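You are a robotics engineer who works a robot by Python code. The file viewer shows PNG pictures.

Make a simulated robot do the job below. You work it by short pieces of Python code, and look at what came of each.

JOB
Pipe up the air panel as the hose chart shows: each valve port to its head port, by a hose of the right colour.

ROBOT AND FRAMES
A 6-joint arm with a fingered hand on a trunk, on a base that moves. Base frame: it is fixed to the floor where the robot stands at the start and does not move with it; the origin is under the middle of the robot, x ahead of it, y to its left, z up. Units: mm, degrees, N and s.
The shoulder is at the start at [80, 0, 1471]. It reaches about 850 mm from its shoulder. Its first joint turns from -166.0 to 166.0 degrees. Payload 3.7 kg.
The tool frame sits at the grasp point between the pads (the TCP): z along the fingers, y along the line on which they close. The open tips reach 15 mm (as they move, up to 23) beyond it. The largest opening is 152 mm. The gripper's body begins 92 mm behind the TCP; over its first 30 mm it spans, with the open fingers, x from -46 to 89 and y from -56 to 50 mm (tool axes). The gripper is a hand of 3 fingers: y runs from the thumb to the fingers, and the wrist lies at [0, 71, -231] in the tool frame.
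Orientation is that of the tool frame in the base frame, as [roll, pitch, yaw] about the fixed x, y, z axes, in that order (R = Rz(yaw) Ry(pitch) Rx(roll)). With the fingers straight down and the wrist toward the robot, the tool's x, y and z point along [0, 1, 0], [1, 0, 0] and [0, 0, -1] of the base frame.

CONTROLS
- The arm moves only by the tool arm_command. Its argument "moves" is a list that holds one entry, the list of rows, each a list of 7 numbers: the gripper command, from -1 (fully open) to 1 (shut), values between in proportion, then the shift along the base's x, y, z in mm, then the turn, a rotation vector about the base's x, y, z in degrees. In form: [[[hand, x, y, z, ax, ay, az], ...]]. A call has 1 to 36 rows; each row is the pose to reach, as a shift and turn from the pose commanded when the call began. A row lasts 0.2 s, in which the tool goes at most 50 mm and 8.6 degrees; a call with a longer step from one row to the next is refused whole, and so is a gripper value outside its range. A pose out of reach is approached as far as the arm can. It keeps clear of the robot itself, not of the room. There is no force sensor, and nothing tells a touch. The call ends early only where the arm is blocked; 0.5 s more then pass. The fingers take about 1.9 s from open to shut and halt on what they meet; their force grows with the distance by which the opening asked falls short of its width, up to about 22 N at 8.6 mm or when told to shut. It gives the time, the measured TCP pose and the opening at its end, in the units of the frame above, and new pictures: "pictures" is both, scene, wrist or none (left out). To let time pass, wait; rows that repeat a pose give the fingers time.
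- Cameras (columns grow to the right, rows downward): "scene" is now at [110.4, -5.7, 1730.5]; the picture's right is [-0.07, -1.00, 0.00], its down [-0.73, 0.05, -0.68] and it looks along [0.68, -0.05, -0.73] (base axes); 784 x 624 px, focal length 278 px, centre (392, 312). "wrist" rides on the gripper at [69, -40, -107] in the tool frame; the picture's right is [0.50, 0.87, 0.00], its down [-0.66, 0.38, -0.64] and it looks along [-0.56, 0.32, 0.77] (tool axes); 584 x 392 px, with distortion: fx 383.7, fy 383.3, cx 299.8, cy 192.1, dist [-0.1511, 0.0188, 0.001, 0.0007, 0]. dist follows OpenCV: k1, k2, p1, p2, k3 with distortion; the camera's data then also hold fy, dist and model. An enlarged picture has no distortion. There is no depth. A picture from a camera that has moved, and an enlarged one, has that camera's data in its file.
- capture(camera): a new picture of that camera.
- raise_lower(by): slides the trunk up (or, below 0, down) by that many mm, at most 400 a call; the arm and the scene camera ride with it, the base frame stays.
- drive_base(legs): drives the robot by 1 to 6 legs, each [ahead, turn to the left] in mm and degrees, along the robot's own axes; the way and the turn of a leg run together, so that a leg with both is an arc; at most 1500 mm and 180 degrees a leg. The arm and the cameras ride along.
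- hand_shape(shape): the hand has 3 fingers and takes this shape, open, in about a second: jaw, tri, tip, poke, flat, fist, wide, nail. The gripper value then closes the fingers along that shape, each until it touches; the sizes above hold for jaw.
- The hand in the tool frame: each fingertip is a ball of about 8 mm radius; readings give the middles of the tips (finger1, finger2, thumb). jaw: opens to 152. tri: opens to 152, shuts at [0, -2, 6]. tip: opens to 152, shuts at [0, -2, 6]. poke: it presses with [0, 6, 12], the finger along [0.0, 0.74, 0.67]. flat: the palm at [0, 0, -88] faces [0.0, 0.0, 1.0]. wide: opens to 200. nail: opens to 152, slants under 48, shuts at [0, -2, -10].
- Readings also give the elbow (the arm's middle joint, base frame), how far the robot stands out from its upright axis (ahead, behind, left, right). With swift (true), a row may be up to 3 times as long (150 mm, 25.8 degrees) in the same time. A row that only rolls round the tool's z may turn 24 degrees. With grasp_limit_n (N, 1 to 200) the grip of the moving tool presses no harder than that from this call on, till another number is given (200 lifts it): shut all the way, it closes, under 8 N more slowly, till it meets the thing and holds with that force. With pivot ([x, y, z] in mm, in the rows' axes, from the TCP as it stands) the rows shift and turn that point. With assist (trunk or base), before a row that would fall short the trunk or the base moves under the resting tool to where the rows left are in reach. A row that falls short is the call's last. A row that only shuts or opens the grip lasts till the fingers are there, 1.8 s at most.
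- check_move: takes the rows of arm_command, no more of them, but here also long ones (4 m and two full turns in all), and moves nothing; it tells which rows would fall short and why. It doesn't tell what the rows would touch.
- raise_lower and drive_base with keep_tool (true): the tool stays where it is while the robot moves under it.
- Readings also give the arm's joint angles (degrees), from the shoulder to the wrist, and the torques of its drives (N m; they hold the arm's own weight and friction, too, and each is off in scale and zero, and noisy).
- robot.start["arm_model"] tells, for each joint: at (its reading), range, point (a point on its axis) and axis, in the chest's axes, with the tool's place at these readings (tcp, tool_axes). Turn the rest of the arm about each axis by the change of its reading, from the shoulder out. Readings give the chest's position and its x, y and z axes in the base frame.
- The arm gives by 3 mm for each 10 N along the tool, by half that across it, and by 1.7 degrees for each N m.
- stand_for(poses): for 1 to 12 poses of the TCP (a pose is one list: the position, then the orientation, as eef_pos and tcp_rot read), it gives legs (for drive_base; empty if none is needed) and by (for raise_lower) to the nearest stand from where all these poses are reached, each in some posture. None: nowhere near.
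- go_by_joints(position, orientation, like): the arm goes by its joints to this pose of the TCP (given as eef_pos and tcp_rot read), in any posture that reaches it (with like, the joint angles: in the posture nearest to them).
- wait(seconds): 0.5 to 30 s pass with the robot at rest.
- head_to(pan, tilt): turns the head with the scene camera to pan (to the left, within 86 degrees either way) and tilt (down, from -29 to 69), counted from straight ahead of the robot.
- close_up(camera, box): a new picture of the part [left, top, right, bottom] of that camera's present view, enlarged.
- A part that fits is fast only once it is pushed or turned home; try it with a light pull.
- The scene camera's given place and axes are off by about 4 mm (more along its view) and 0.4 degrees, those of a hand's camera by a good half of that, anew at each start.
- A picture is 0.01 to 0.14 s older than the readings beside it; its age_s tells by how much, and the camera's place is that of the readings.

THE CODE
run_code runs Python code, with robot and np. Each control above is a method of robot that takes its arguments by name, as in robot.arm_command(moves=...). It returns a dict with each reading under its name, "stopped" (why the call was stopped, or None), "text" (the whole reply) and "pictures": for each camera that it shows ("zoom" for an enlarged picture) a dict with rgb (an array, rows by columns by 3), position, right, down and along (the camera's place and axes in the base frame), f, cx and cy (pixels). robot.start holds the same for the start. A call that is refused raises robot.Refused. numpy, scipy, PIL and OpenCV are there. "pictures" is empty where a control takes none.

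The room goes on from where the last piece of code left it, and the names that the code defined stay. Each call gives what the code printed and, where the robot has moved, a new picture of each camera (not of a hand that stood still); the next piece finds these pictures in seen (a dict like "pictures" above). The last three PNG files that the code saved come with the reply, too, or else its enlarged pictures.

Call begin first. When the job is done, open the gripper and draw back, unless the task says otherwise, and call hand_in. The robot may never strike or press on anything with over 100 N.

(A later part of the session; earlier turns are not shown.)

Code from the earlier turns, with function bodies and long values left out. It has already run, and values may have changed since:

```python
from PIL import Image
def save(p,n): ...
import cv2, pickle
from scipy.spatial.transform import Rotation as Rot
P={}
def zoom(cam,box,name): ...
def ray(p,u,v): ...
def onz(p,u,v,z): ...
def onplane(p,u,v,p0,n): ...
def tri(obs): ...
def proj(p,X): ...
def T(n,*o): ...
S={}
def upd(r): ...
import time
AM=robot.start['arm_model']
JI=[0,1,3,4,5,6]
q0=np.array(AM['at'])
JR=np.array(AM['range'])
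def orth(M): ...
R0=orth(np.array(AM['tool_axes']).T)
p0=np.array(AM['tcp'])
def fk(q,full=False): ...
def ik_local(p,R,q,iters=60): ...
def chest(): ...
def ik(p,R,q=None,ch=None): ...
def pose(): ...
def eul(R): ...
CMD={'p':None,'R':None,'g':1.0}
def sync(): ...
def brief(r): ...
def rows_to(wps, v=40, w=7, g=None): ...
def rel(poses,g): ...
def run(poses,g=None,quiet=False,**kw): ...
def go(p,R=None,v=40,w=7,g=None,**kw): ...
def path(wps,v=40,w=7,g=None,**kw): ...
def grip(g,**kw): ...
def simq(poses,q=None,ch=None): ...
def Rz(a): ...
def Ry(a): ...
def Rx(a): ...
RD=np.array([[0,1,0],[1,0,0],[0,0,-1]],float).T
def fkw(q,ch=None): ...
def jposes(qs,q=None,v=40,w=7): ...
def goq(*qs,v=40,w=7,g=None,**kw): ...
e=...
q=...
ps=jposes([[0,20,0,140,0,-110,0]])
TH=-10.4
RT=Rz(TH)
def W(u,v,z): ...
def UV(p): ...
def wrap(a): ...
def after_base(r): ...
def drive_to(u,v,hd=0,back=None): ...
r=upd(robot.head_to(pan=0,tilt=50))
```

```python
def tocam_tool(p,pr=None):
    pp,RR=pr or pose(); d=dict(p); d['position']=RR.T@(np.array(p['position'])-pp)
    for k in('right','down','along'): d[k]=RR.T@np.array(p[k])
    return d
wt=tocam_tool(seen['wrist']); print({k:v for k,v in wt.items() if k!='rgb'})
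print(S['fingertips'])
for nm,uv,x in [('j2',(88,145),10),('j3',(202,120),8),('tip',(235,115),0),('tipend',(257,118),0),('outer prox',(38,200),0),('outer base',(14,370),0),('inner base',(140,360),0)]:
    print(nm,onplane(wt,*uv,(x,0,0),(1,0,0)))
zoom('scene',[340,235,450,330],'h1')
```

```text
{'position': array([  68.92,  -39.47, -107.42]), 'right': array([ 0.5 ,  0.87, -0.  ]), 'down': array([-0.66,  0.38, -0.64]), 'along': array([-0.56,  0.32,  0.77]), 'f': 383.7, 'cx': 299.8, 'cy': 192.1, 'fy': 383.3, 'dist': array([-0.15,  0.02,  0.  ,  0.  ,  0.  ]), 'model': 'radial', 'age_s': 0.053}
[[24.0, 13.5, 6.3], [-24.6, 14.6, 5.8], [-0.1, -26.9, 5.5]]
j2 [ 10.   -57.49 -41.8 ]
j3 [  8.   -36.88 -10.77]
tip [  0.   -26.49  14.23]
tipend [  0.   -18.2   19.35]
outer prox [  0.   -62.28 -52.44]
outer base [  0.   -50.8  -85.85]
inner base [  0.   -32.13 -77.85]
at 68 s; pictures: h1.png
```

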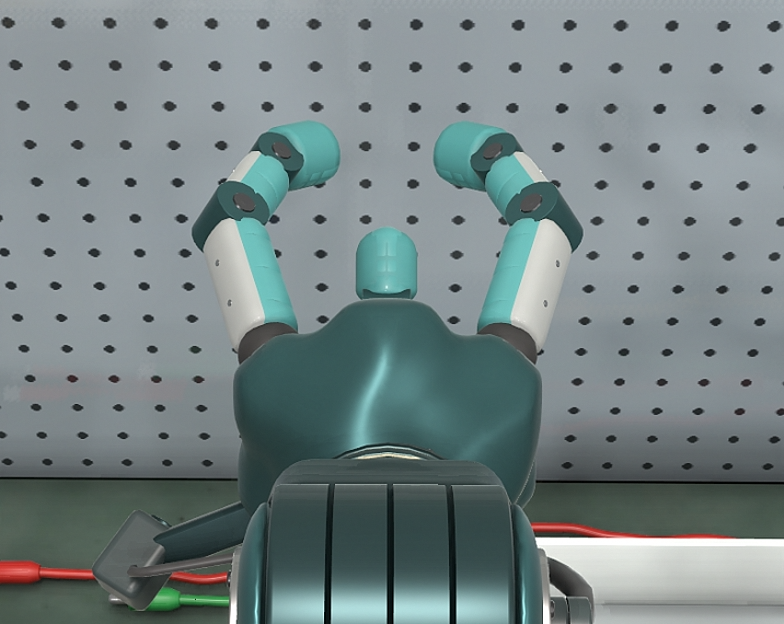

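```python
ZT=856.0
FD=[np.array([0.866,0.5,0]),np.array([-0.866,0.5,0]),np.array([0,-1.,0])]
def r_of_g(g): return (76*(1-g)+16)/1.5-3+0.0 if False else 6+40*(1-g)+1.5
def hand_spheres(r):
    sp=[]
    for d in FD:
        tip=d*r+[0,0,6]; j3=d*(r+10)+[0,0,-11]; j2=d*min(r+31,0.55*r+44)+[0,0,-41]; b=d*38+[0,0,-90]
        sp+=[(tip,8,'tip'),((tip+j3)/2,9,'dist'),(j3,10,'j3'),((j3+j2)/2,10,'mid'),(j2,12,'j2'),((2*j2+b)/3,12,'prox'),((j2+2*b)/3,12,'prox'),(b,13,'base')]
    for z in(-105,-125):
        for a in range(0,360,45): sp.append((np.array([32*np.cos(np.radians(a)),32*np.sin(np.radians(a)),z]),18,'body'))
    sp+=[(np.array([0,8,-152.]),42,'flange'),(np.array([0,30,-182.]),40,'flange'),(np.array([0,52,-208.]),42,'flange'),(np.array([0,71,-231.]),52,'wrist')]
    sp+=[(np.array([72,-41,-113.]),22,'cam'),(np.array([52,-30,-130.]),14,'cam')]
    return np.array([s[0] for s in sp]),np.array([s[1] for s in sp],float),[s[2] for s in sp]
def box_d(X,lo,hi):
    lo=np.array(lo,float);hi=np.array(hi,float)
    d=np.maximum(lo-X,X-hi); return np.linalg.norm(np.maximum(d,0),axis=1)+np.minimum(d.max(1),0)
CH0=np.array([818.,0,856]); CHa=np.array([0.5,0,0.866]); CHn=np.array([-0.866,0,0.5])
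def env_d(X):
    X=X@RT  # to uv
    D={}
    D['table']=box_d(X,(620,-2000,ZT-45),(1340,2000,ZT))
    D['peg']=box_d(X,(1322,-2000,800),(1400,2000,1345))
    D['plate']=box_d(X,(1074,-275,850),(1084,153,1106))
    D['topman']=box_d(X,(1034,-252,1004),(1080,130,1062))
    D['botman']=box_d(X,(1034,-252,895),(1080,130,952))
    D['sol']=box_d(X,(1040,-240,950),(1080,118,975))
    D['foot']=box_d(X,(1026,-275,850),(1125,153,863))
    Y=X-CH0; Yc=np.c_[Y@CHa,X[:,1],Y@CHn]
    D['chart']=box_d(Yc,(0,126,-5),(305,548,2))
    D['chartfoot']=box_d(X,(818,126,850),(1005,548,861))
    return D
def clear(q,r=25,ch=None,skip=()):
    c,C=ch or chest(); p,R,pts=fk(np.array(q,float),True); p=C@p+c; R=C@R
    X,rad,nm=hand_spheres(r); X=X@R.T+p
    sh,el,wr=[C@pts[i][0]+c for i in(1,2,4)]; f0=C@pts[3][0]+c
    A=[sh+(el-sh)*t for t in(0.4,0.6,0.8,1)]+[f0+(wr-f0)*t for t in(0,0.25,0.5,0.75)]
    X=np.r_[X,A]; rad=np.r_[rad,[60]*4,[52]*4]; nm=nm+['upper']*3+['elbow']+['fore']*4
    best=(1e9,'','')
    for k,d in env_d(X).items():
        d=d-rad
        for i,n in enumerate(nm):
            if n in skip or (n,k) in skip: d[i]=1e9
        i=np.argmin(d)
        if d[i]<best[0]: best=(round(float(d[i]),1),nm[i],k)
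    return best
def margin(q):
    m=np.minimum(q-JR[:,0],JR[:,1]-q); return float(m[JI].min())
def ik_all(p,R,ch=None):
    # analytic-ish seeds: wrist centre gives q1,q2,q4
    c,C=ch or chest(); pl=C.T@(np.array(p)-c); Rl=C.T@R
    wloc=R0.T@(np.array(AM['point'][5])-p0); w=pl+Rl@wloc-[80,0,0]
    L1=np.hypot(79.9,333.7); L2=np.hypot(240.5,108.9); d=np.linalg.norm(w)
    if d>L1+L2-0.5: return []
    a1=np.degrees(np.arctan2(79.9,333.7)); a2=np.degrees(np.arctan2(240.5,108.9))
    out=[]
    for flip in(0,1):
        az=np.degrees(np.arctan2(w[1],w[0])); h=np.hypot(w[0],w[1])
        if flip: az=wrap(az+180); h=-h
        el=np.degrees(np.arccos(np.clip((d*d-L1*L1-L2*L2)/(2*L1*L2),-1,1)))
        ph=np.degrees(np.arctan2(h,-w[2]))-np.degrees(np.arctan2(L2*np.sin(np.radians(el)),L1+L2*np.cos(np.radians(el))))
        q=q0.copy(); q[0]=-az; q[1]=q0[1]+ph-a1; q[3]=q0[3]+el-(a2-a1)
        q[4]=0;q[5]=0;q[6]=0
        _,Rz_,pts=fk(q,True); a5=pts[3][1]; a6=pts[4][1]
        B=np.c_[a5,a6,np.cross(a5,a6)]; M=B.T@(Rl@Rz_.T)@B
        import warnings
        with warnings.catch_warnings():
            warnings.simplefilter('ignore'); e=Rot.from_matrix(orth(M)).as_euler('XYX',degrees=True)
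        for s in([e[0],e[1],e[2]],[wrap(e[0]+180),-e[1],wrap(e[2]+180)]):
            qq=q.copy(); qq[4:]=s
            if margin(qq)>=0: out.append(qq)
    return out
print(ik_all(*pose()),S['joint angles'],clear(S['joint angles']))
CAMP=np.array([69,-40,-107.]); CAMR=orth(np.c_[wt['right'],wt['down'],wt['along']])
def lookposes(cp,tp,ch=None,r=70):
    a=np.array(tp)-cp; a/=np.linalg.norm(a); x=np.cross(a,[0.3,0.2,1]); x/=np.linalg.norm(x); B=np.c_[x,np.cross(a,x),a]; res=[]
    for ro in range(0,360,10):
        R=B@Rz(ro)@CAMR.T; p=cp-R@CAMP
        for q in ik_all(p,R,ch):
            res.append((ro,q,clear(q,r,ch),margin(q)))
    return res
for x in lookposes(W(1120,250,1420),W(1170,250,856)): print(x)
```

```text
[array([   0.54,   20.75,    0.  ,  140.21,    0.36, -111.07,   -0.28])] [0.5, 20.3, 0.0, 140.3, 0.4, -110.7, -0.2] (142.0, 'j2', 'chart')
(0, array([  3.79,  46.23,   0.  ,  92.47,  65.  , -95.86,  98.  ]), (117.3, 'tip', 'peg'), 19.137329281650537)
(10, array([  1.46,  42.91,   0.  ,  99.69,  56.46, -90.39, 105.57]), (122.9, 'tip', 'peg'), 24.610139967837185)
(20, array([ -1.64,  40.37,   0.  , 105.21,  46.11, -85.7 , 113.11]), (130.4, 'tip', 'peg'), 29.301312597826595)
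(30, array([ -5.44,  38.62,   0.  , 108.94,  34.26, -81.8 , 120.73]), (135.5, 'fore', 'chart'), 33.20390875098079)
(40, array([ -9.71,  37.74,   0.  , 110.75,  21.31, -78.64, 128.53]), (137.9, 'fore', 'chart'), 36.25424080846375)
(50, array([-14.12,  37.73,   0.  , 110.57,   7.74, -76.22, 136.62]), (132.0, 'tip', 'peg'), 35.375678687759546)
(60, array([-18.34,  38.62,   0.  , 108.42,  -5.96, -74.59, 145.16]), (124.3, 'tip', 'peg'), 26.84213162403057)
(70, array([-22.04,  40.37,   0.  , 104.38, -19.3 , -73.88, 154.2 ]), (118.4, 'tip', 'peg'), 17.802444065005943)
(80, array([-25.03,  42.95,   0.  ,  98.56, -31.81, -74.28, 163.7 ]), (112.9, 'j3', 'peg'), 8.303498534201367)
(110, array([ -29.37,   55.54,    0.  ,   70.7 ,  -60.71,  -82.41, -166.05]), (108.5, 'j3', 'peg'), 5.95466950198437)
(120, array([ -29.46,   61.87,    0.  ,   56.73,  -66.53,  -86.81, -154.84]), (111.5, 'j3', 'peg'), 17.16316799634427)
(130, array([ -29.01,   71.2 ,    0.  ,   35.99,  -69.83,  -90.88, -140.49]), (113.6, 'j2', 'peg'), 24.124301681478556)
(340, array([   6.13,   55.22,    0.  ,   72.79,   75.68, -108.73,   81.76]), (108.5, 'j3', 'peg'), 6.269581811195081)
(350, array([   5.32,   50.3 ,    0.  ,   83.57,   71.51, -102.03,   90.2 ]), (111.8, 'j3', 'peg'), 12.965656746170382)
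at 68 s; pictures: none, as the robot has not moved
```

```python
def pathclear(qs,r=25,q=None,ch=None,skip=()):
    q=np.array(S['joint angles'] if q is None else q,float); best=(1e9,)
    for q1 in qs:
        q1=np.array(q1,float); n=max(2,int(np.abs(q1-q).max()/4))
        for k in range(1,n+1):
            c=clear(q+(q1-q)*k/n,r,ch,skip)
            if c[0]<best[0]: best=c
        q=q1
    return best
q=[x for x in lookposes(W(1120,300,1420),W(1170,300,856)) if x[0]==30][0][1]
print(pathclear([q],85))
goq(q,g=-1)
P['wb1']=robot.capture(camera='wrist')['pictures']['wrist']
```

```text
(113.9, 'j2', 'chart')
t 72.5 stop None pos [1175.0, 90.4, 1289.6] rot [-154.2, -38.0, -43.4] w 152.2 q [-12.3, 39.6, 0.0, 106.5, 27.8, -78.7, 123.4]
at 72 s; pictures: scene, wrist
```

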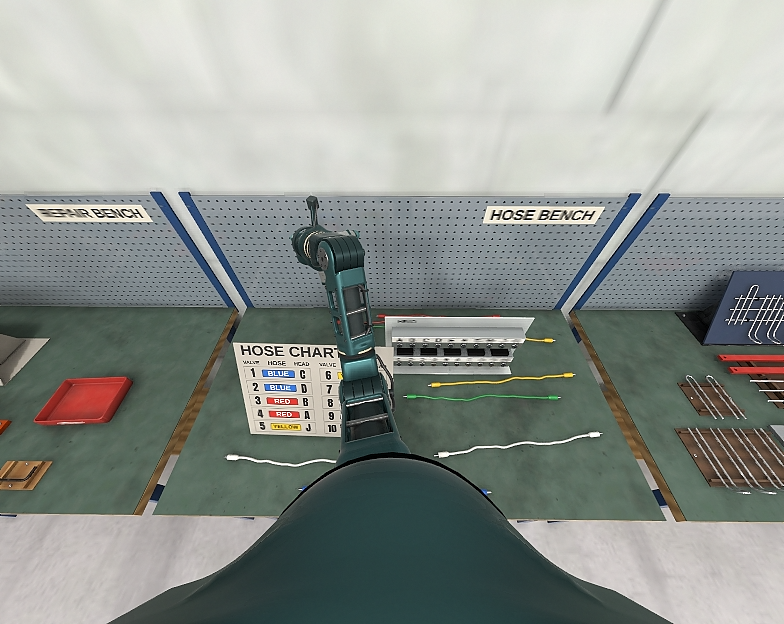

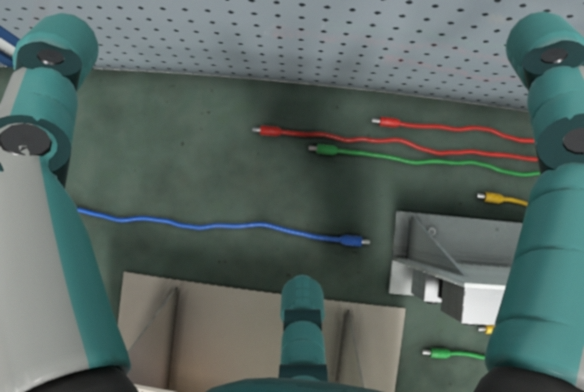

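```python
def nearest(L,minm=8,minc=40):
    L=[x for x in L if x[3]>minm and x[2][0]>minc]
    return min(L,key=lambda x:np.abs(x[1]-S['joint angles']).sum())
x=nearest(lookposes(W(1120,-80,1420),W(1170,-100,856))); print(x,pathclear([x[1]],85))
goq(x[1],g=-1)
P['wb2']=robot.capture(camera='wrist')['pictures']['wrist']
for nm,uv in [('rA',(268,131)),('rB',(388,122)),('g',(325,150)),('y',(493,198)),('b',(352,241)),('foot1',(397,212)),('foot2',(389,293)),('chf1',(123,272)),('chf2',(406,308)),('peg',(300,82))]:
    print(nm,UV(onz(P['wb1'],*uv,863)))
```

```text
(60, array([ 25.57,  40.99,   0.  , 102.51,  32.51, -76.65, 120.44]), (121.0, 'tip', 'plate'), 38.34732555055011) (93.0, 'tip', 'peg')
t 75.0 stop None pos [1103.2, -293.3, 1284.8] rot [-152.6, -37.6, -78.4] w 152.2 q [25.5, 40.6, 0.0, 102.4, 32.3, -76.2, 120.4]
rA [1254.81  354.69  863.  ]
rB [1287.72  177.48  863.  ]
g [1234.83  267.97  863.  ]
y [1189.9     5.38  863.  ]
b [1105.86  216.29  863.  ]
foot1 [1154.29  153.84  863.  ]
foot2 [1035.59  154.97  863.  ]
chf1 [1024.29  547.77  863.  ]
chf2 [1015.68  127.5   863.  ]
peg [1335.5   315.16  863.  ]
at 75 s; pictures: scene, wrist
```

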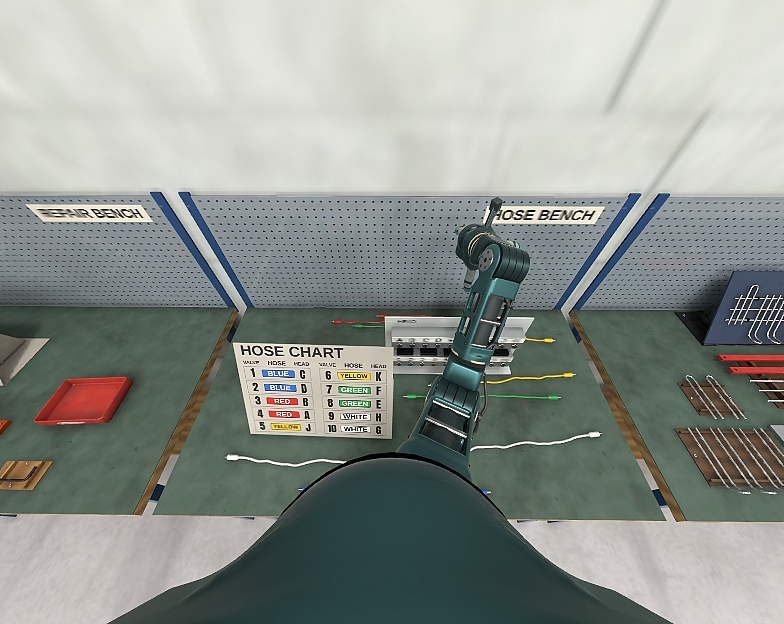

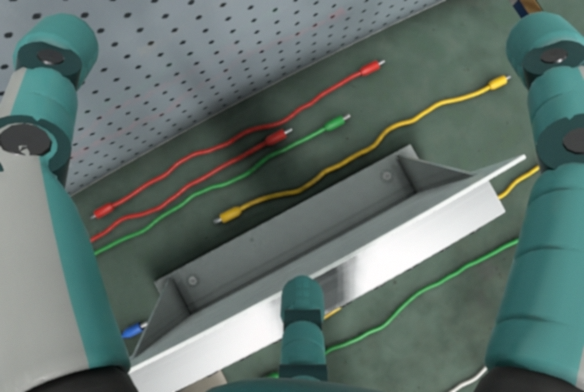

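```python
def Rgrip(phi,th=45,roll=0,pitch=0):
    # plug frame: x forward (heading phi in bench frame), y left, z up. F1 on top, tool z forward-down, th from vertical
    z=np.array([np.sin(np.radians(th)),0,-np.cos(np.radians(th))]); f=np.array([np.cos(np.radians(th)),0,np.sin(np.radians(th))])
    A=np.c_[f,np.cross(z,f),z]; f1=FD[0]/np.linalg.norm(FD[0]); B=np.c_[f1,np.cross([0,0,1],f1),[0,0,1]]
    return RT@Rz(phi)@Ry(-pitch)@Rx(roll)@A@B.T
def mkch(u,v,hd=0,z=1471): return W(u,v,z),Rz(TH+hd)
for cz in(1471,1350):
  ch=mkch(450,-50,0,cz); print('chest z',cz)
  for phi in range(-180,180,30):
    qs=ik_all(W(760,-150,872),Rgrip(phi),ch)
    print(phi,[(np.round(q[JI]).tolist(),clear(q,25,ch,skip=('tip','dist','j3'))) for q in qs])
  for nm,p,ro in[('b1',W(1010,110,922),-40),('b1',W(1010,110,922),40),('b5',W(1010,-40,922),0),('b10',W(1010,-230,922),0),('t1',W(1010,110,1031),40),('t5',W(1010,-40,1031),0),('t10',W(1010,-230,1031),0)]:
    qs=ik_all(p,Rgrip(0,45,ro),ch); print(nm,ro,[(np.round(q[JI]).tolist(),clear(q,18,ch,skip=('tip',))) for q in qs])
```

```text
chest z 1471
-180 [([6.0, 15.0, 63.0, -36.0, -95.0, -137.0], (8.4, 'mid', 'table'))]
-150 [([-4.0, 5.0, 76.0, -40.0, -85.0, -155.0], (8.4, 'mid', 'table'))]
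-120 []
-90 [([-13.0, -19.0, 100.0, 148.0, 54.0, -18.0], (8.4, 'mid', 'table')), ([-13.0, -19.0, 100.0, -32.0, -54.0, 162.0], (8.4, 'mid', 'table'))]
-60 [([6.0, -29.0, 106.0, 7.0, -37.0, 96.0], (8.4, 'mid', 'table'))]
-30 [([46.0, -28.0, 105.0, 41.0, -72.0, 18.0], (8.4, 'mid', 'table')), ([-134.0, -60.0, 105.0, -44.0, -64.0, -124.0], (8.4, 'mid', 'table'))]
0 [([60.0, -17.0, 98.0, 34.0, -102.0, -13.0], (8.4, 'mid', 'table')), ([-120.0, -66.0, 98.0, 104.0, 34.0, 52.0], (8.4, 'mid', 'table')), ([-120.0, -66.0, 98.0, -76.0, -34.0, -128.0], (8.4, 'mid', 'table'))]
30 []
60 []
90 []
120 [([28.0, 22.0, 52.0, -19.0, -109.0, -103.0], (8.4, 'mid', 'table'))]
150 [([17.0, 21.0, 53.0, -29.0, -102.0, -120.0], (8.4, 'mid', 'table'))]
b1 -40 [([-34.0, 21.0, 63.0, -14.0, -72.0, 77.0], (-42.1, 'flange', 'chart'))]
b1 40 [([1.0, 12.0, 59.0, 82.0, -69.0, 20.0], (0.5, 'dist', 'botman'))]
b5 0 [([9.0, 8.0, 83.0, 38.0, -78.0, 34.0], (0.5, 'dist', 'botman'))]
b10 0 [([35.0, 22.0, 63.0, 39.0, -90.0, 9.0], (0.5, 'dist', 'botman'))]
t1 40 [([1.0, 7.0, 90.0, 74.0, -75.0, 47.0], (-8.8, 'prox', 'chart'))]
t5 0 [([9.0, 10.0, 105.0, 37.0, -97.0, 48.0], (0.5, 'dist', 'topman'))]
t10 0 [([35.0, 22.0, 87.0, 42.0, -108.0, 25.0], (0.5, 'dist', 'topman'))]
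chest z 1350
-180 []
-150 []
-120 [([-12.0, -7.0, 116.0, -37.0, -93.0, 170.0], (8.4, 'mid', 'table'))]
-90 [([-13.0, -21.0, 127.0, -26.0, -77.0, 148.0], (8.4, 'mid', 'table'))]
-60 [([6.0, -33.0, 134.0, 5.0, -62.0, 100.0], (8.4, 'mid', 'table'))]
-30 [([46.0, -31.0, 133.0, 39.0, -91.0, 34.0], (8.4, 'mid', 'table'))]
0 []
30 []
60 []
90 []
120 []
150 []
b1 -40 [([-34.0, 21.0, 89.0, -14.0, -97.0, 71.0], (-42.1, 'flange', 'chart'))]
b1 40 [([1.0, 7.0, 93.0, 73.0, -76.0, 50.0], (0.5, 'dist', 'botman'))]
b5 0 [([9.0, 11.0, 107.0, 37.0, -99.0, 50.0], (0.5, 'dist', 'botman'))]
b10 0 [([35.0, 22.0, 89.0, 43.0, -110.0, 27.0], (0.5, 'dist', 'botman'))]
t1 40 [([1.0, 12.0, 111.0, 69.0, -83.0, 72.0], (-8.8, 'prox', 'chart'))]
t5 0 []
t10 0 []
at 75 s; pictures: none, as the robot has not moved
```

```python
QH=[0,20,0,140,0,-110,0]
print(pathclear([QH],85)); goq(QH,g=0.5)
after_base(robot.drive_base(legs=[[-150,0]]))
drive_to(380,-70,0,back=False)
p=W(930,-60,1000);R=Rgrip(0,50)
qs=ik_all(p,R); print(qs,[pathclear([q],30) for q in qs])
```

```text
(105.0, 'tip', 'plate')
t 79.7 stop None pos [1056.5, -59.0, 1322.9] rot [90.1, 0.0, 80.1] w 36.6 q [0.2, 19.3, 0.0, 140.4, 0.3, -109.8, -0.1]
base uv [321.2  131.14] hd -0.2 stop None chest z 1471.2 out [602.0, 268.0, 304.0, 304.0]
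[[0, -73.5054698193629], [209.55527530545788, 0], [0, 73.70546981936289]]
base uv [387.04 -61.95] hd 1.9 stop None chest z 1471.2 out [599.0, 268.0, 304.0, 304.0]
[array([ 12.91,   3.35,   0.  , 103.62,  38.25, -87.7 ,  38.74])] [(54.8, 'tip', 'topman')]
at 89 s; pictures: scene, wrist
```

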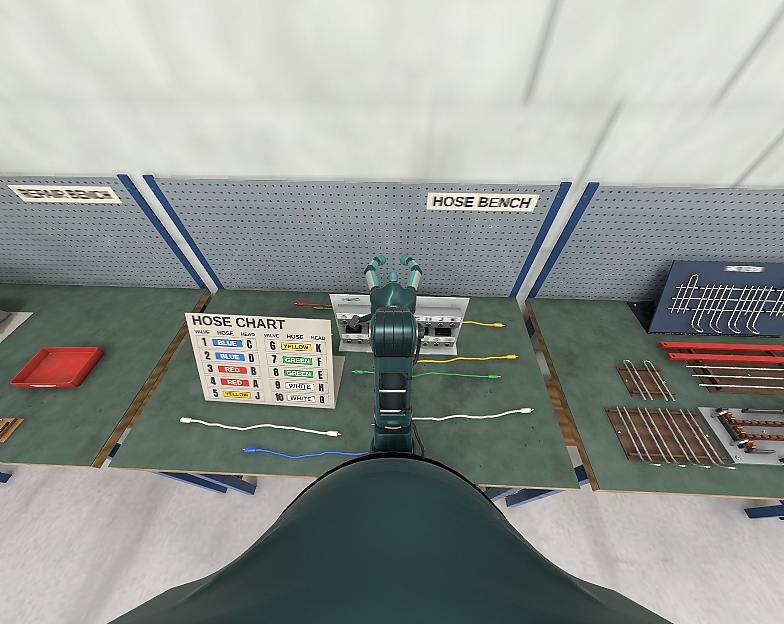

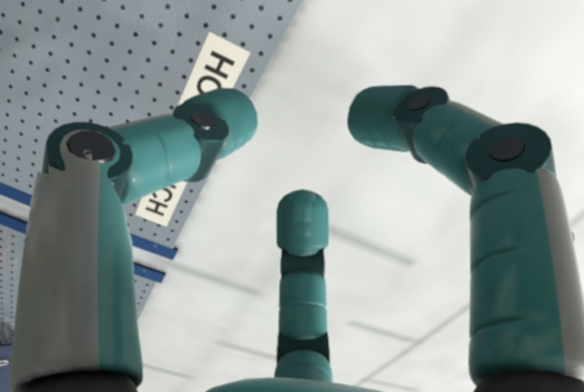

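```python
goq(qs[0],g=-0.6)
print(S['text'])
zoom('scene',[320,280,480,400],'z')
```

```text
t 91.8 stop None pos [903.8, -225.8, 1002.5] rot [148.9, -41.9, 31.6] w 119.9 q [12.9, 3.1, 0.0, 104.4, 38.3, -87.7, 38.9]
t: 91.8
eef_pos: [903.8, -225.8, 1002.5]
tcp_rot: [148.9, -41.9, 31.6]
grip_width: 119.9
shape: tri
fingertips: [[60.1, 34.0, 6.3], [-60.0, 35.0, 5.6], [-0.1, -68.8, 7.3]]
joint angles: [12.9, 3.1, 0.0, 104.4, 38.3, -87.7, 38.9]
joint torques: [-0.66, 7.65, 0.08, 5.85, 0.68, 0.22, -0.06]
elbow: [498.2, -163.2, 1129.8]
joints allow a turn about the tool's z of: [110.0, -230.0]
trunk travel left (down, up): [-831.0, 9.0]
robot x, y, heading: [369.5, -130.8, -8.6]
stands out: [603.0, 268.0, 304.0, 304.0]
chest position: [368.1, -132.5, 1471.2]
chest axes: [[0.9891, -0.1475, 0.0003], [0.1475, 0.9891, 0.0001], [-0.0003, 0.0, 1.0]]
head pan, tilt: [-0.1, 50.0]
at 92 s; pictures: scene, wrist, z.png
```

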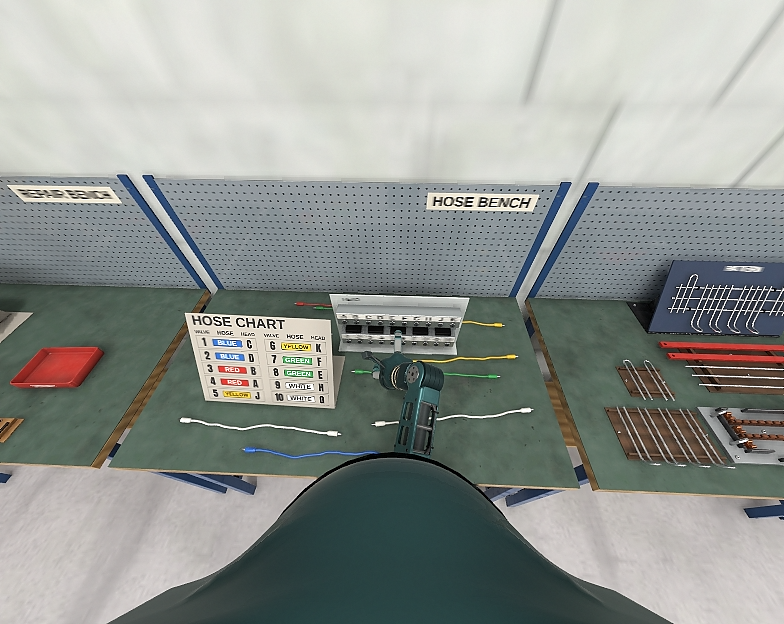

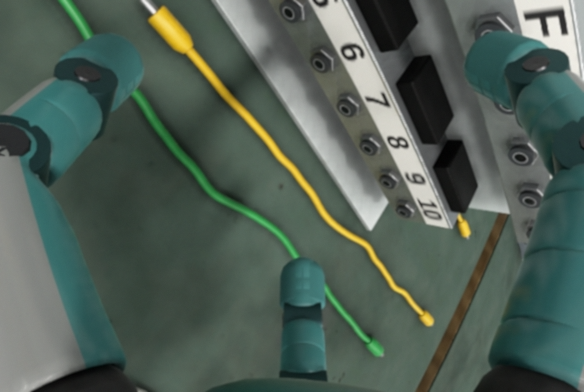

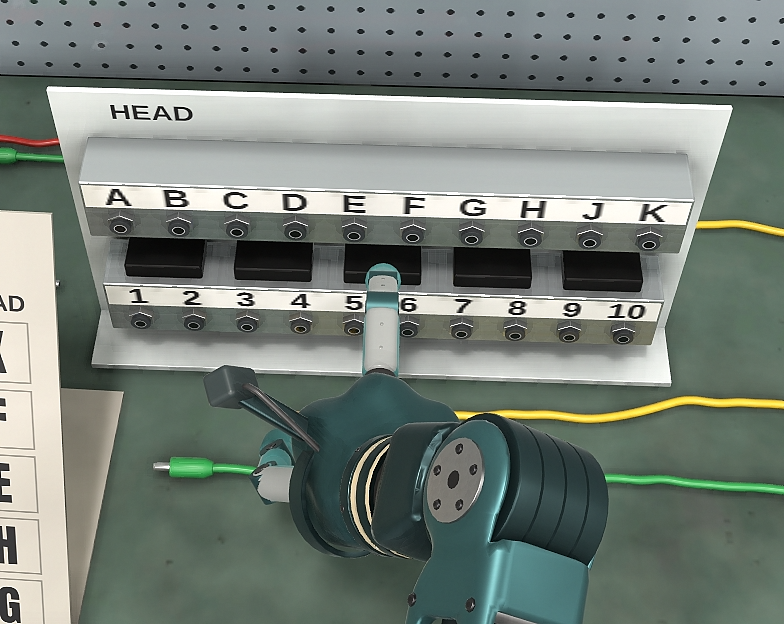

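```python
p=zoom('wrist',[280,20,400,125],'z1'); print({k:v for k,v in p.items() if k!='rgb'},p['rgb'].shape)
p=zoom('wrist',[110,0,240,87],'z2')
p=zoom('scene',[335,310,400,360],'z3');print({k:v for k,v in p.items() if k!='rgb'},p['rgb'].shape)
```

```text
{'position': array([ 860.8, -147.1, 1101.2]), 'right': array([ 0.45, -0.59,  0.67]), 'down': array([-0.85, -0.52,  0.11]), 'along': array([ 0.28, -0.62, -0.74]), 'f': 1332.9, 'cx': 145.7, 'cy': 626.0, 'age_s': 0.048} (391, 584, 3)
{'position': array([ 475.2, -148.1, 1725.8]), 'right': array([-0.15, -0.99, -0.  ]), 'down': array([-0.76,  0.11, -0.64]), 'along': array([ 0.64, -0.1 , -0.77]), 'f': 3358.0, 'cx': 687.5, 'cy': 34.6, 'age_s': 0.026} (624, 784, 3)
at 92 s; pictures: z1.png, z2.png, z3.png
```

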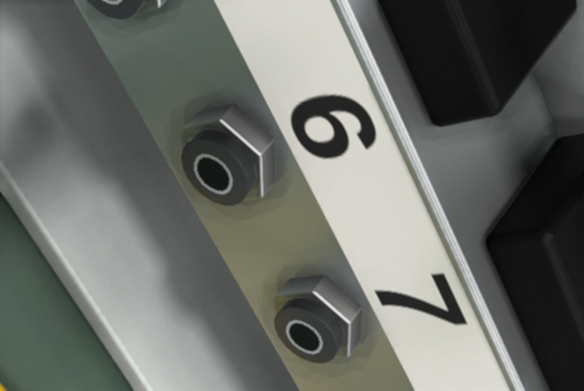

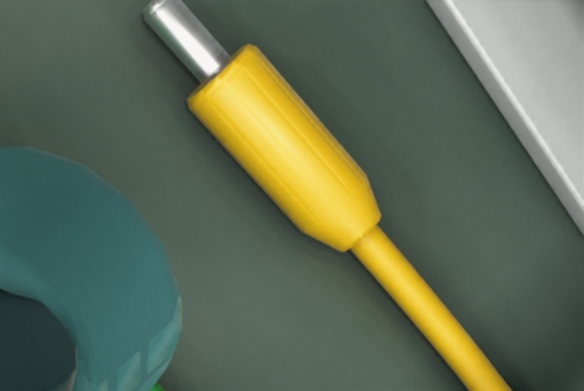

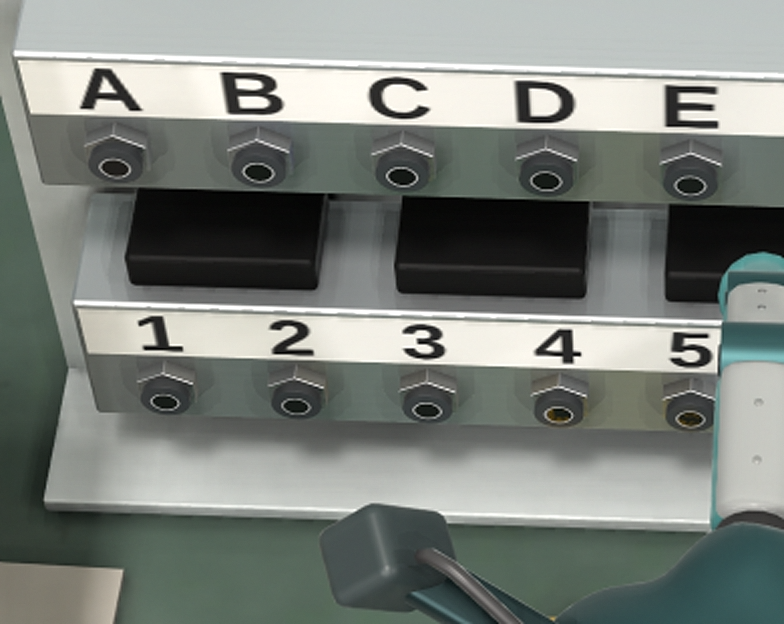

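```python
def projN(p,X):
    X=np.asarray(X,float)-p['position']; z=X@p['along']; x=X@p['right']/z; y=X@p['down']/z
    if p.get('dist') is not None and np.any(p['dist']):
        k1,k2,p1,p2,k3=p['dist']; r2=np.minimum(x*x+y*y,2.0); c=1+k1*r2+k2*r2*r2+k3*r2**3
        x,y=x*c+2*p1*x*y+p2*(r2+2*x*x), y*c+p1*(r2+2*y*y)+2*p2*x*y
    o=np.stack([p['cx']+p['f']*x,p['cy']+p.get('fy',p['f'])*y],-1); o[z<=0]=-1e5
    return o
PIXOFF=0.0
def rect(p,o,ax,ay,w,h,s):
    # patch centred at o; picture right = ax, picture down = ay; s px/mm
    xs=(np.arange(int(w*s))-(int(w*s)-1)/2)/s; ys=(np.arange(int(h*s))-(int(h*s)-1)/2)/s
    X=np.array(o)+xs[None,:,None]*np.array(ax)+ys[:,None,None]*np.array(ay)
    m=(projN(p,X.reshape(-1,3)).reshape(len(ys),len(xs),2)-PIXOFF).astype(np.float32)
    return cv2.remap(p['rgb'],m[...,0],m[...,1],cv2.INTER_CUBIC)
UA,VA,ZA=RT[:,0],RT[:,1],RT[:,2]
PORT={}
for i in range(10):
    PORT['b%d'%(i+1)]=W(1026.5,107-38*i,917); PORT['ABCDEFGHJK'[i]]=W(1026.5,107-38*i,1026)
def ringT(s=8):
    n=int(13*s)|1; y,x=np.mgrid[:n,:n]-(n-1)/2; r=np.hypot(x,y)/s
    T=np.exp(-((r-3.65)/0.4)**2)+0.3*(r>3.65); return T.astype(np.float32),(r<6.0).astype(np.float32)
RTM,RMASK=ringT()
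def findring(p,X,rng=9):
    s=8; im=rect(p,X,-VA,-ZA,13+2*rng,13+2*rng,s); g=cv2.cvtColor(im,cv2.COLOR_RGB2GRAY).astype(np.float32)
    c=cv2.matchTemplate(g,RTM,cv2.TM_CCOEFF_NORMED,mask=RMASK); c[~np.isfinite(c)]=0; c[c>1.001]=0
    j,i=np.unravel_index(np.argmax(c),c.shape); sc=c[j,i]; di=dj=0
    if 0<i<c.shape[1]-1 and 0<j<c.shape[0]-1:
        di=0.5*(c[j,i-1]-c[j,i+1])/(c[j,i-1]-2*sc+c[j,i+1]); dj=0.5*(c[j-1,i]-c[j+1,i])/(c[j-1,i]-2*sc+c[j+1,i])
    dx=(i+di-(c.shape[1]-1)/2)/s; dy=(j+dj-(c.shape[0]-1)/2)/s
    return X-VA*dx-ZA*dy,float(sc),im
def cap(cam): return robot.capture(camera=cam)['pictures'][cam]
def zoom_at(cam,full,X,mm=20,minw=None):
    H,Wd=full['rgb'].shape[:2]; c=projN(full,[X])[0]; d=np.linalg.norm(X-full['position'])
    hw=max(mm*full['f']/d*Wd/H,(minw or Wd/6)/2); hh=hw*H/Wd
    if not(5<c[0]<Wd-5 and 5<c[1]<H-5): return None
    cx=np.clip(c[0],hw,Wd-hw); cy=np.clip(c[1],hh,H-hh)
    return robot.close_up(camera=cam,box=[int(cx-hw),int(cy-hh),int(cx+hw),int(cy+hh)])['pictures']['zoom']
OBS=[]; VIEW=[0]
def survey(cam,names=None,thr=0.7):
    full=cap(cam); VIEW[0]+=1; ims=[]; z=None
    for n in names or PORT:
        X=PORT[n]
        ok=False
        if z is not None:
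            c=projN(z,[X+a*VA*12+b*ZA*12 for a in(-1,1) for b in(-1,1)]); H,Wd=z['rgb'].shape[:2]
            ok=(c>0).all() and (c[:,0]<Wd).all() and (c[:,1]<H).all()
        if not ok:
            zz=zoom_at(cam,full,X)
            if zz is None: continue
            z=zz
        v=X-z['position']
        if v@UA/np.linalg.norm(v)<0.25: continue
        Y,sc,im=findring(z,X)
        if sc>thr:
            OBS.append(dict(cam=cam,view=VIEW[0],n=n,Y=Y,sc=sc,pos=np.array(z['position']),B=orth(np.c_[z['right'],z['down'],z['along']])))
        ims.append((n,np.round(UV(Y-X)[1:],1).tolist(),round(sc,2),im))
    print(cam,[x[:3] for x in ims if x[2]>thr], 'rejected',[(x[0],x[2]) for x in ims if x[2]<=thr])
    return ims
t=time.time()
a=survey('wrist'); b=survey('scene'); print(time.time()-t)
def tile(ims,nc=6):
    h=max(i.shape[0] for i in ims); w=max(i.shape[1] for i in ims); nr=-(-len(ims)//nc); o=np.zeros((nr*h,min(nc,len(ims))*w,3),np.uint8)
    for k,i in enumerate(ims): o[k//nc*h:k//nc*h+i.shape[0],k%nc*w:k%nc*w+i.shape[1]]=i
    return o
Image.fromarray(tile([x[3] for x in a[:8]+b[:4]],4)).save('z.png')
```

```text
wrist [] rejected [('b5', 0.21), ('b6', 0.16), ('F', 0.24), ('b7', 0.17), ('G', 0.17), ('b8', 0.21), ('H', 0.19), ('b9', 0.16), ('J', 0.22), ('b10', 0.3), ('K', 0.23)]
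scene [('b1', [0.3, 5.4], 0.88), ('A', [0.3, 5.6], 0.89), ('b2', [0.7, 5.1], 0.88), ('B', [0.7, 5.3], 0.9), ('b3', [1.1, 4.7], 0.88), ('C', [1.2, 5.1], 0.9), ('b4', [1.5, 4.4], 0.86), ('D', [1.5, 4.8], 0.89), ('b5', [1.8, 4.1], 0.87), ('E', [1.9, 4.4], 0.9), ('b6', [2.1, 3.8], 0.85), ('F', [2.2, 4.1], 0.9), ('b7', [2.4, 3.4], 0.87), ('G', [2.5, 3.8], 0.89), ('b8', [2.6, 3.0], 0.86), ('H', [2.8, 3.5], 0.88), ('b9', [2.8, 2.6], 0.87), ('J', [3.0, 3.3], 0.88), ('b10', [2.9, 2.2], 0.87), ('K', [3.2, 3.0], 0.9)] rejected []
9.358551740646362
at 92 s; pictures: z.png
```

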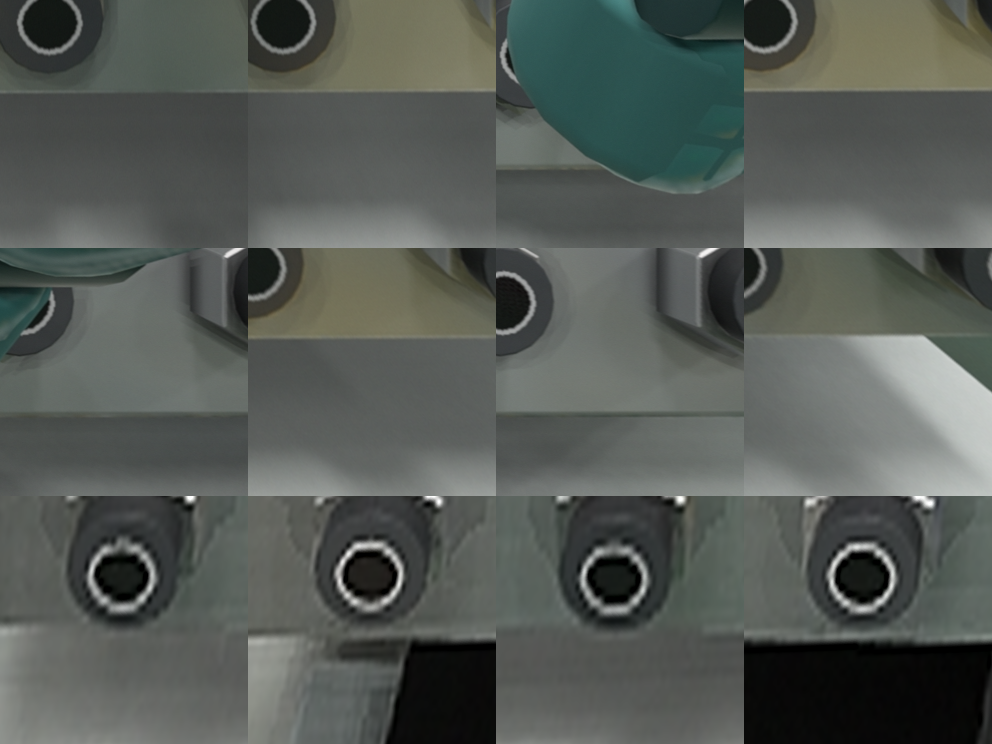

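```python
for i in range(10):
    PORT['b%d'%(i+1)]=W(1019,111-38*i,924); PORT['ABCDEFGHJK'[i]]=W(1019,111-38*i,1033)
a=survey('wrist')
def goto(p,R,r=None,g=None,minc=15,skip=(),v=40,w=7,**kw):
    r=r or r_of_g(min(CMD['g'],g if g is not None else 1))
    qs=ik_all(p,R); qs=[q for q in qs if margin(q)>1]
    if not qs: raise RuntimeError('no ik')
    q=min(qs,key=lambda q:np.abs(q-S['joint angles']).sum()); c=pathclear([q],r,skip=skip)
    if c[0]<minc: raise RuntimeError('clearance %s'%(c,))
    ps=jposes([q],v=v,w=w); ps[-1]=(np.array(p,float),R)
    return run(ps,g,**kw)
for p,R in [(W(920,-20,990),Rgrip(20,60,20)),(W(900,-40,1080),Rgrip(25,65,0)),(W(900,-160,1010),Rgrip(35,60,20)),(W(900,-160,1080),Rgrip(15,70,0))]:
    try:
        goto(p,R); survey('wrist')
    except RuntimeError as e: print(e)
```

```text
wrist [] rejected [('b5', 0.2), ('b6', 0.17), ('F', 0.24), ('b7', 0.18), ('G', 0.19), ('b8', 0.17), ('H', 0.3), ('b9', 0.16), ('J', 0.32), ('b10', 0.23), ('K', 0.22)]
t 93.4 stop None pos [900.7, -184.1, 993.1] rot [166.2, -61.5, 36.1] w 119.9 q [23.0, 7.1, 0.0, 84.1, 64.6, -96.7, 11.8]
wrist [] rejected [('b2', 0.19), ('b3', 0.21), ('b4', 0.17), ('D', 0.55), ('b5', 0.18), ('E', 0.33), ('b6', 0.16), ('F', 0.29), ('b7', 0.18), ('b8', 0.2), ('b9', 0.15), ('b10', 0.14)]
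t 94.7 stop None pos [878.8, -200.1, 1081.0] rot [132.8, -51.9, 68.6] w 119.9 q [23.9, 3.3, 0.0, 111.6, 55.4, -106.4, 13.5]
wrist [('D', [2.4, 7.0], 0.93), ('E', [4.7, 7.0], 0.94), ('F', [7.0, 7.0], 0.94)] rejected [('b2', 0.2), ('b3', 0.19), ('C', 0.5), ('b4', 0.18), ('b5', 0.18), ('b6', 0.17), ('b7', 0.17), ('G', 0.69), ('b8', 0.22), ('H', 0.2), ('b9', 0.26), ('J', 0.21), ('b10', 0.14), ('K', 0.27)]
no ik
t 95.9 stop None pos [858.5, -317.6, 1081.4] rot [126.2, -54.7, 64.0] w 119.9 q [41.5, 6.1, 0.0, 104.2, 59.1, -106.9, 3.9]
wrist [('G', [2.4, 7.8], 0.94), ('H', [4.6, 7.9], 0.93), ('J', [6.9, 8.0], 0.94), ('K', [8.9, 8.1], 0.82)] rejected [('b6', 0.18), ('b7', 0.18), ('b8', 0.18), ('b9', 0.19), ('b10', 0.15)]
at 96 s; pictures: scene, wrist, 143_zoom.png, 144_zoom.png, 145_zoom.png
```

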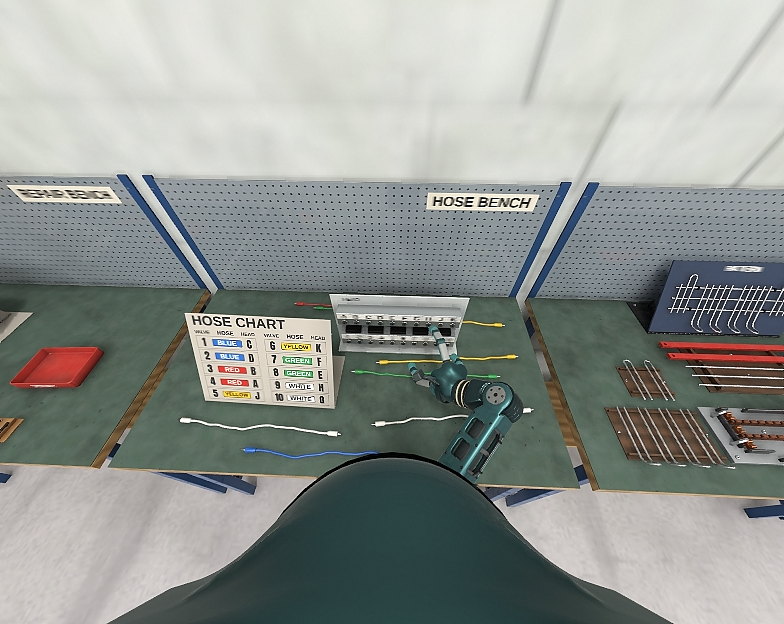

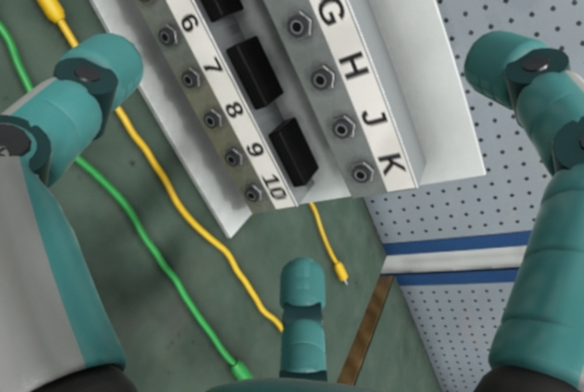

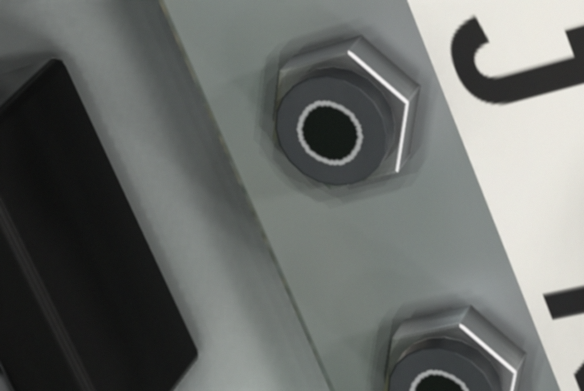

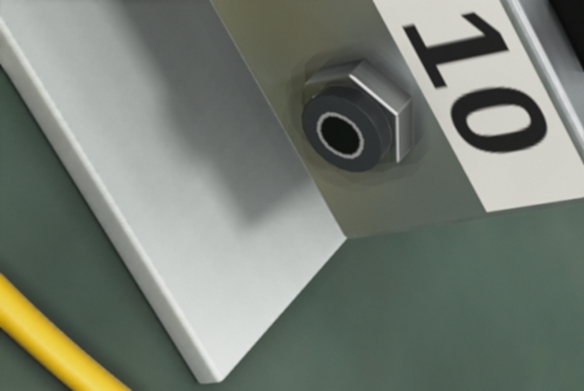

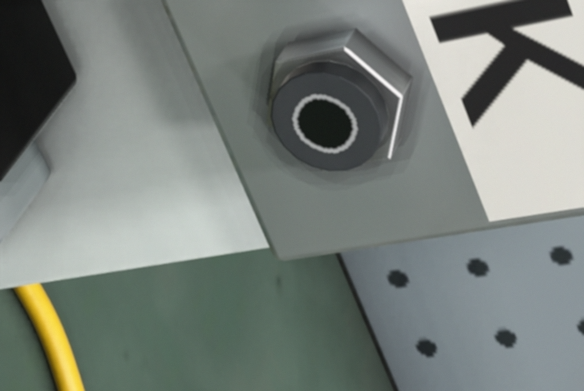

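```python
def triY(obs):
    A=np.zeros((3,3));b=np.zeros(3)
    for o in obs:
        d=o['Y']-o['pos'];d/=np.linalg.norm(d);M=np.eye(3)-np.outer(d,d);A+=M;b+=M@o['pos']
    return np.linalg.solve(A,b)
for n in 'DEFGHJK': print(n,UV(triY([o for o in OBS if o['n']==n])))
for i in range(10):
    PORT['b%d'%(i+1)]=W(1033,108-38*i,913); PORT['ABCDEFGHJK'[i]]=W(1033,108-38*i,1023)
a=survey('wrist')
Image.fromarray(tile([x[3][::2,::2] for x in a],6)).save('z.png')
```

```text
D [1020.47   -3.32 1038.93]
E [1023.    -40.07 1036.67]
F [1025.48  -77.47 1034.53]
G [1016.76 -116.03 1042.23]
H [1017.76 -152.41 1041.39]
J [1019.75 -189.37 1039.75]
K [1021.63 -226.96 1038.17]
wrist [] rejected [('b6', 0.19), ('b7', 0.18), ('G', 0.2), ('b8', 0.17), ('H', 0.19), ('b9', 0.21), ('J', 0.22), ('b10', 0.17), ('K', 0.21)]
at 96 s; pictures: z.png
```

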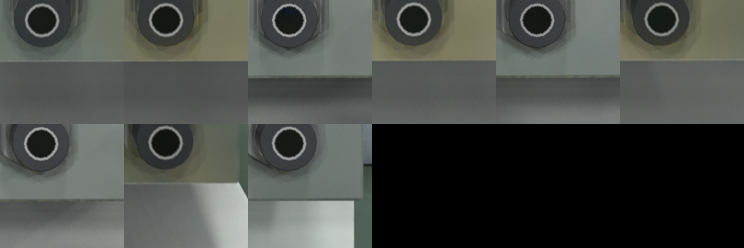

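```python
for i in range(10):
    PORT['b%d'%(i+1)]=W(1033,111-38*i,923); PORT['ABCDEFGHJK'[i]]=W(1033,111-38*i,1033)
findring.__defaults__=(14,)
a=survey('wrist')
for p,R in [(W(900,-40,1080),Rgrip(25,65,0)),(W(920,-20,990),Rgrip(20,60,20)),(W(930,-60,1000),Rgrip(0,50)),(W(940,-120,960),Rgrip(10,55,-20)),(W(950,-20,1080),Rgrip(10,50,30)),(W(930,30,1000),Rgrip(30,50,30)),(W(930,-100,1030),Rgrip(-10,75,-50)),(W(880,-60,1130),Rgrip(20,60,-30))]:
    try:
        goto(p,R,quiet=True); survey('wrist')
    except RuntimeError as e: print(e)
Image.fromarray(tile([x[3][::4,::4] for x in a],6)).save('z.png')
```

```text
wrist [('b6', [2.0, 0.5], 0.92), ('b7', [2.1, 0.6], 0.92), ('G', [2.2, 0.4], 0.89), ('b8', [2.1, 0.7], 0.92), ('H', [2.2, 0.5], 0.89), ('b9', [2.1, 0.8], 0.92), ('J', [2.2, 0.6], 0.89), ('b10', [2.1, 0.8], 0.92), ('K', [2.3, 0.7], 0.91)] rejected []
wrist [('b2', [2.7, -1.7], 0.91), ('b3', [2.7, -1.6], 0.92), ('b4', [2.6, -1.5], 0.91), ('D', [2.6, -1.5], 0.9), ('b5', [2.6, -1.4], 0.92), ('E', [2.6, -1.4], 0.9), ('b6', [2.6, -1.3], 0.92), ('F', [2.6, -1.3], 0.9), ('b7', [2.6, -1.1], 0.92), ('G', [2.6, -1.3], 0.9), ('b8', [2.7, -1.1], 0.93), ('H', [2.6, -1.2], 0.91), ('J', [2.7, -1.1], 0.92), ('K', [2.8, -1.1], 0.93)] rejected [('b9', 0.2), ('b10', 0.19)]
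wrist [('b3', [2.6, 0.7], 0.94), ('b4', [2.9, 0.7], 0.93), ('b5', [3.1, 0.8], 0.92), ('b6', [3.4, 0.8], 0.94), ('b7', [3.8, 0.8], 0.94), ('b8', [4.1, 0.9], 0.94), ('b9', [4.5, 0.9], 0.95)] rejected [('D', 0.67), ('E', 0.3), ('F', 0.29), ('b10', 0.32)]
wrist [('b5', [1.9, -0.5], 0.92), ('b6', [2.2, -0.2], 0.93), ('b7', [2.6, -0.0], 0.94), ('b8', [3.0, 0.2], 0.95), ('H', [3.0, -0.8], 0.94), ('b9', [3.5, 0.3], 0.95), ('J', [3.6, -0.7], 0.91), ('b10', [4.2, 0.6], 0.96)] rejected [('F', 0.35), ('G', 0.35), ('K', 0.24)]
wrist [('b7', [3.4, -0.1], 0.93), ('b8', [3.7, 0.1], 0.93), ('b9', [4.1, 0.1], 0.93), ('J', [4.1, -0.7], 0.91), ('b10', [4.5, 0.2], 0.95), ('K', [4.5, -0.7], 0.92)] rejected [('G', 0.25), ('H', 0.7)]
wrist [('b1', [1.8, 1.6], 0.93), ('b2', [2.0, 1.8], 0.95), ('b3', [2.5, 1.7], 0.95), ('C', [2.5, 0.3], 0.93), ('b4', [2.8, 1.7], 0.94), ('D', [2.8, 0.4], 0.94), ('b5', [3.2, 1.9], 0.95), ('E', [3.1, 0.3], 0.93), ('b6', [3.6, 2.0], 0.93), ('F', [3.5, 0.4], 0.94), ('b7', [4.0, 2.0], 0.79), ('G', [3.8, 0.4], 0.94), ('b8', [4.4, 2.0], 0.77), ('b9', [4.9, 2.1], 0.79), ('b10', [5.4, 2.2], 0.92)] rejected [('H', 0.51), ('J', 0.22), ('K', 0.15)]
wrist [('b1', [3.1, -1.2], 0.89), ('b2', [3.0, -1.2], 0.91), ('b3', [3.1, -1.2], 0.91), ('b4', [3.1, -1.2], 0.9), ('b5', [3.1, -1.1], 0.91), ('b6', [3.2, -1.0], 0.92), ('b7', [3.4, -1.0], 0.91)] rejected [('C', 0.25), ('D', 0.25)]
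clearance (12.5, 'tip', 'table')
wrist [('E', [3.7, -0.9], 0.84), ('b6', [3.8, -0.3], 0.94), ('F', [4.0, -0.8], 0.92), ('b7', [4.0, -0.2], 0.93), ('G', [4.2, -0.7], 0.93), ('b8', [4.3, -0.0], 0.94), ('H', [4.5, -0.6], 0.94), ('b9', [4.6, 0.2], 0.95), ('J', [4.9, -0.4], 0.94), ('b10', [5.0, 0.2], 0.95), ('K', [5.2, -0.3], 0.94)] rejected []
at 107 s; pictures: scene, wrist, z.png
```

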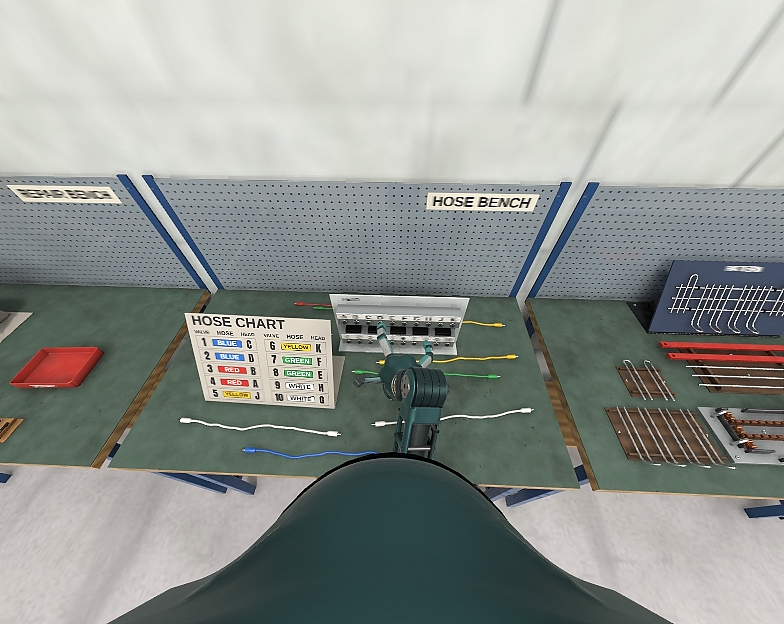

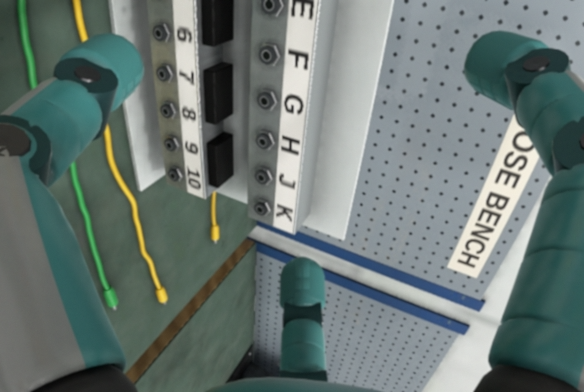

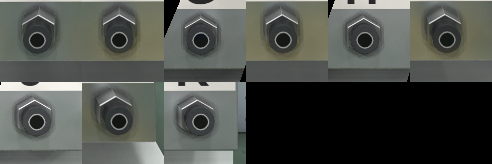

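```python
from scipy.optimize import least_squares
def grid(g,n):
    i=int(n[1:])-1 if n[0]=='b' else 'ABCDEFGHJK'.index(n)
    return W(*g[:3])+Rz(TH+g[3])@np.array([0 if n[0]=='b' else g[6],-g[4]*(i-4.5),0 if n[0]=='b' else g[5]])
def bundle(obs):
    views=sorted({o['view'] for o in obs}); vi={v:k for k,v in enumerate(views)}
    def f(x):
        g=x[:7]; out=[]
        for o in obs:
            c=x[7:13] if o['cam']=='wrist' else x[13:19]; e=x[19+6*vi[o['view']]:25+6*vi[o['view']]]
            d=o['B'].T@(o['Y']-o['pos']); B=Rot.from_rotvec(np.radians(e[3:])).as_matrix()@o['B']@Rot.from_rotvec(np.radians(c[3:])).as_matrix()
            X=B.T@(grid(g,o['n'])-(o['pos']+o['B']@c[:3]+e[:3]))
            out+=list((X[:2]/X[2]-d[:2]/d[2])*X[2]/(0.1 if o['cam']=='wrist' else 0.2))
        out+=list(x[7:10]/2.5)+list(x[10:13]/0.25)+list(x[13:16]/4)+list(x[16:19]/0.4)
        E=x[19:].reshape(-1,6); out+=list((E/[0.7,0.7,0.7,0.1,0.1,0.1]).ravel())
        return np.array(out)
    x0=np.r_[1035,-58,922,0,38,110,0,np.zeros(12+6*len(views))]
    s=least_squares(f,x0,loss='soft_l1'); C=np.linalg.inv(s.jac.T@s.jac); sd=np.sqrt(np.diag(C))
    print('grid',s.x[:7],sd[:7]);print('wrist',s.x[7:13],sd[7:13]);print('scene',s.x[13:19],sd[13:19]);print(s.x[19:].reshape(-1,6));print('rms',np.std(s.fun[:2*len(obs)]))
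    return s.x
xb=bundle([o for o in OBS if o['sc']>0.85])
```

```text
grid [1030.21  -58.79  921.79   -0.07   37.9   109.69    0.05] [1.61 0.92 1.04 0.1  0.13 0.39 0.2 ]
wrist [-1.59  2.15 -0.78 -0.16 -0.09  0.12] [0.96 1.23 0.8  0.09 0.09 0.08]
scene [ 0.29 -2.23 -3.49  0.1  -0.22 -0.2 ] [1.52 2.07 2.57 0.14 0.13 0.13]
[[-0.01 -0.01  0.1   0.   -0.01  0.02]
 [ 0.17  0.08  0.28 -0.03 -0.02  0.02]
 [ 0.47  0.26 -0.61  0.03  0.02  0.04]
 [ 0.44  0.16 -0.75  0.03 -0.    0.07]
 [ 0.77  0.27  0.66 -0.01 -0.02  0.  ]
 [-0.59 -0.21  0.1  -0.03  0.03 -0.01]
 [-0.02  0.32  0.19  0.02 -0.02 -0.1 ]
 [-0.54 -0.21 -0.26 -0.    0.03 -0.01]
 [-0.36 -0.94 -0.21  0.    0.02  0.02]
 [ 0.33  0.01  0.23 -0.01 -0.03 -0.03]
 [-0.8  -0.06  0.08  0.   -0.03 -0.04]]
rms 0.17283266549950255
at 107 s; pictures: none, as the robot has not moved
```

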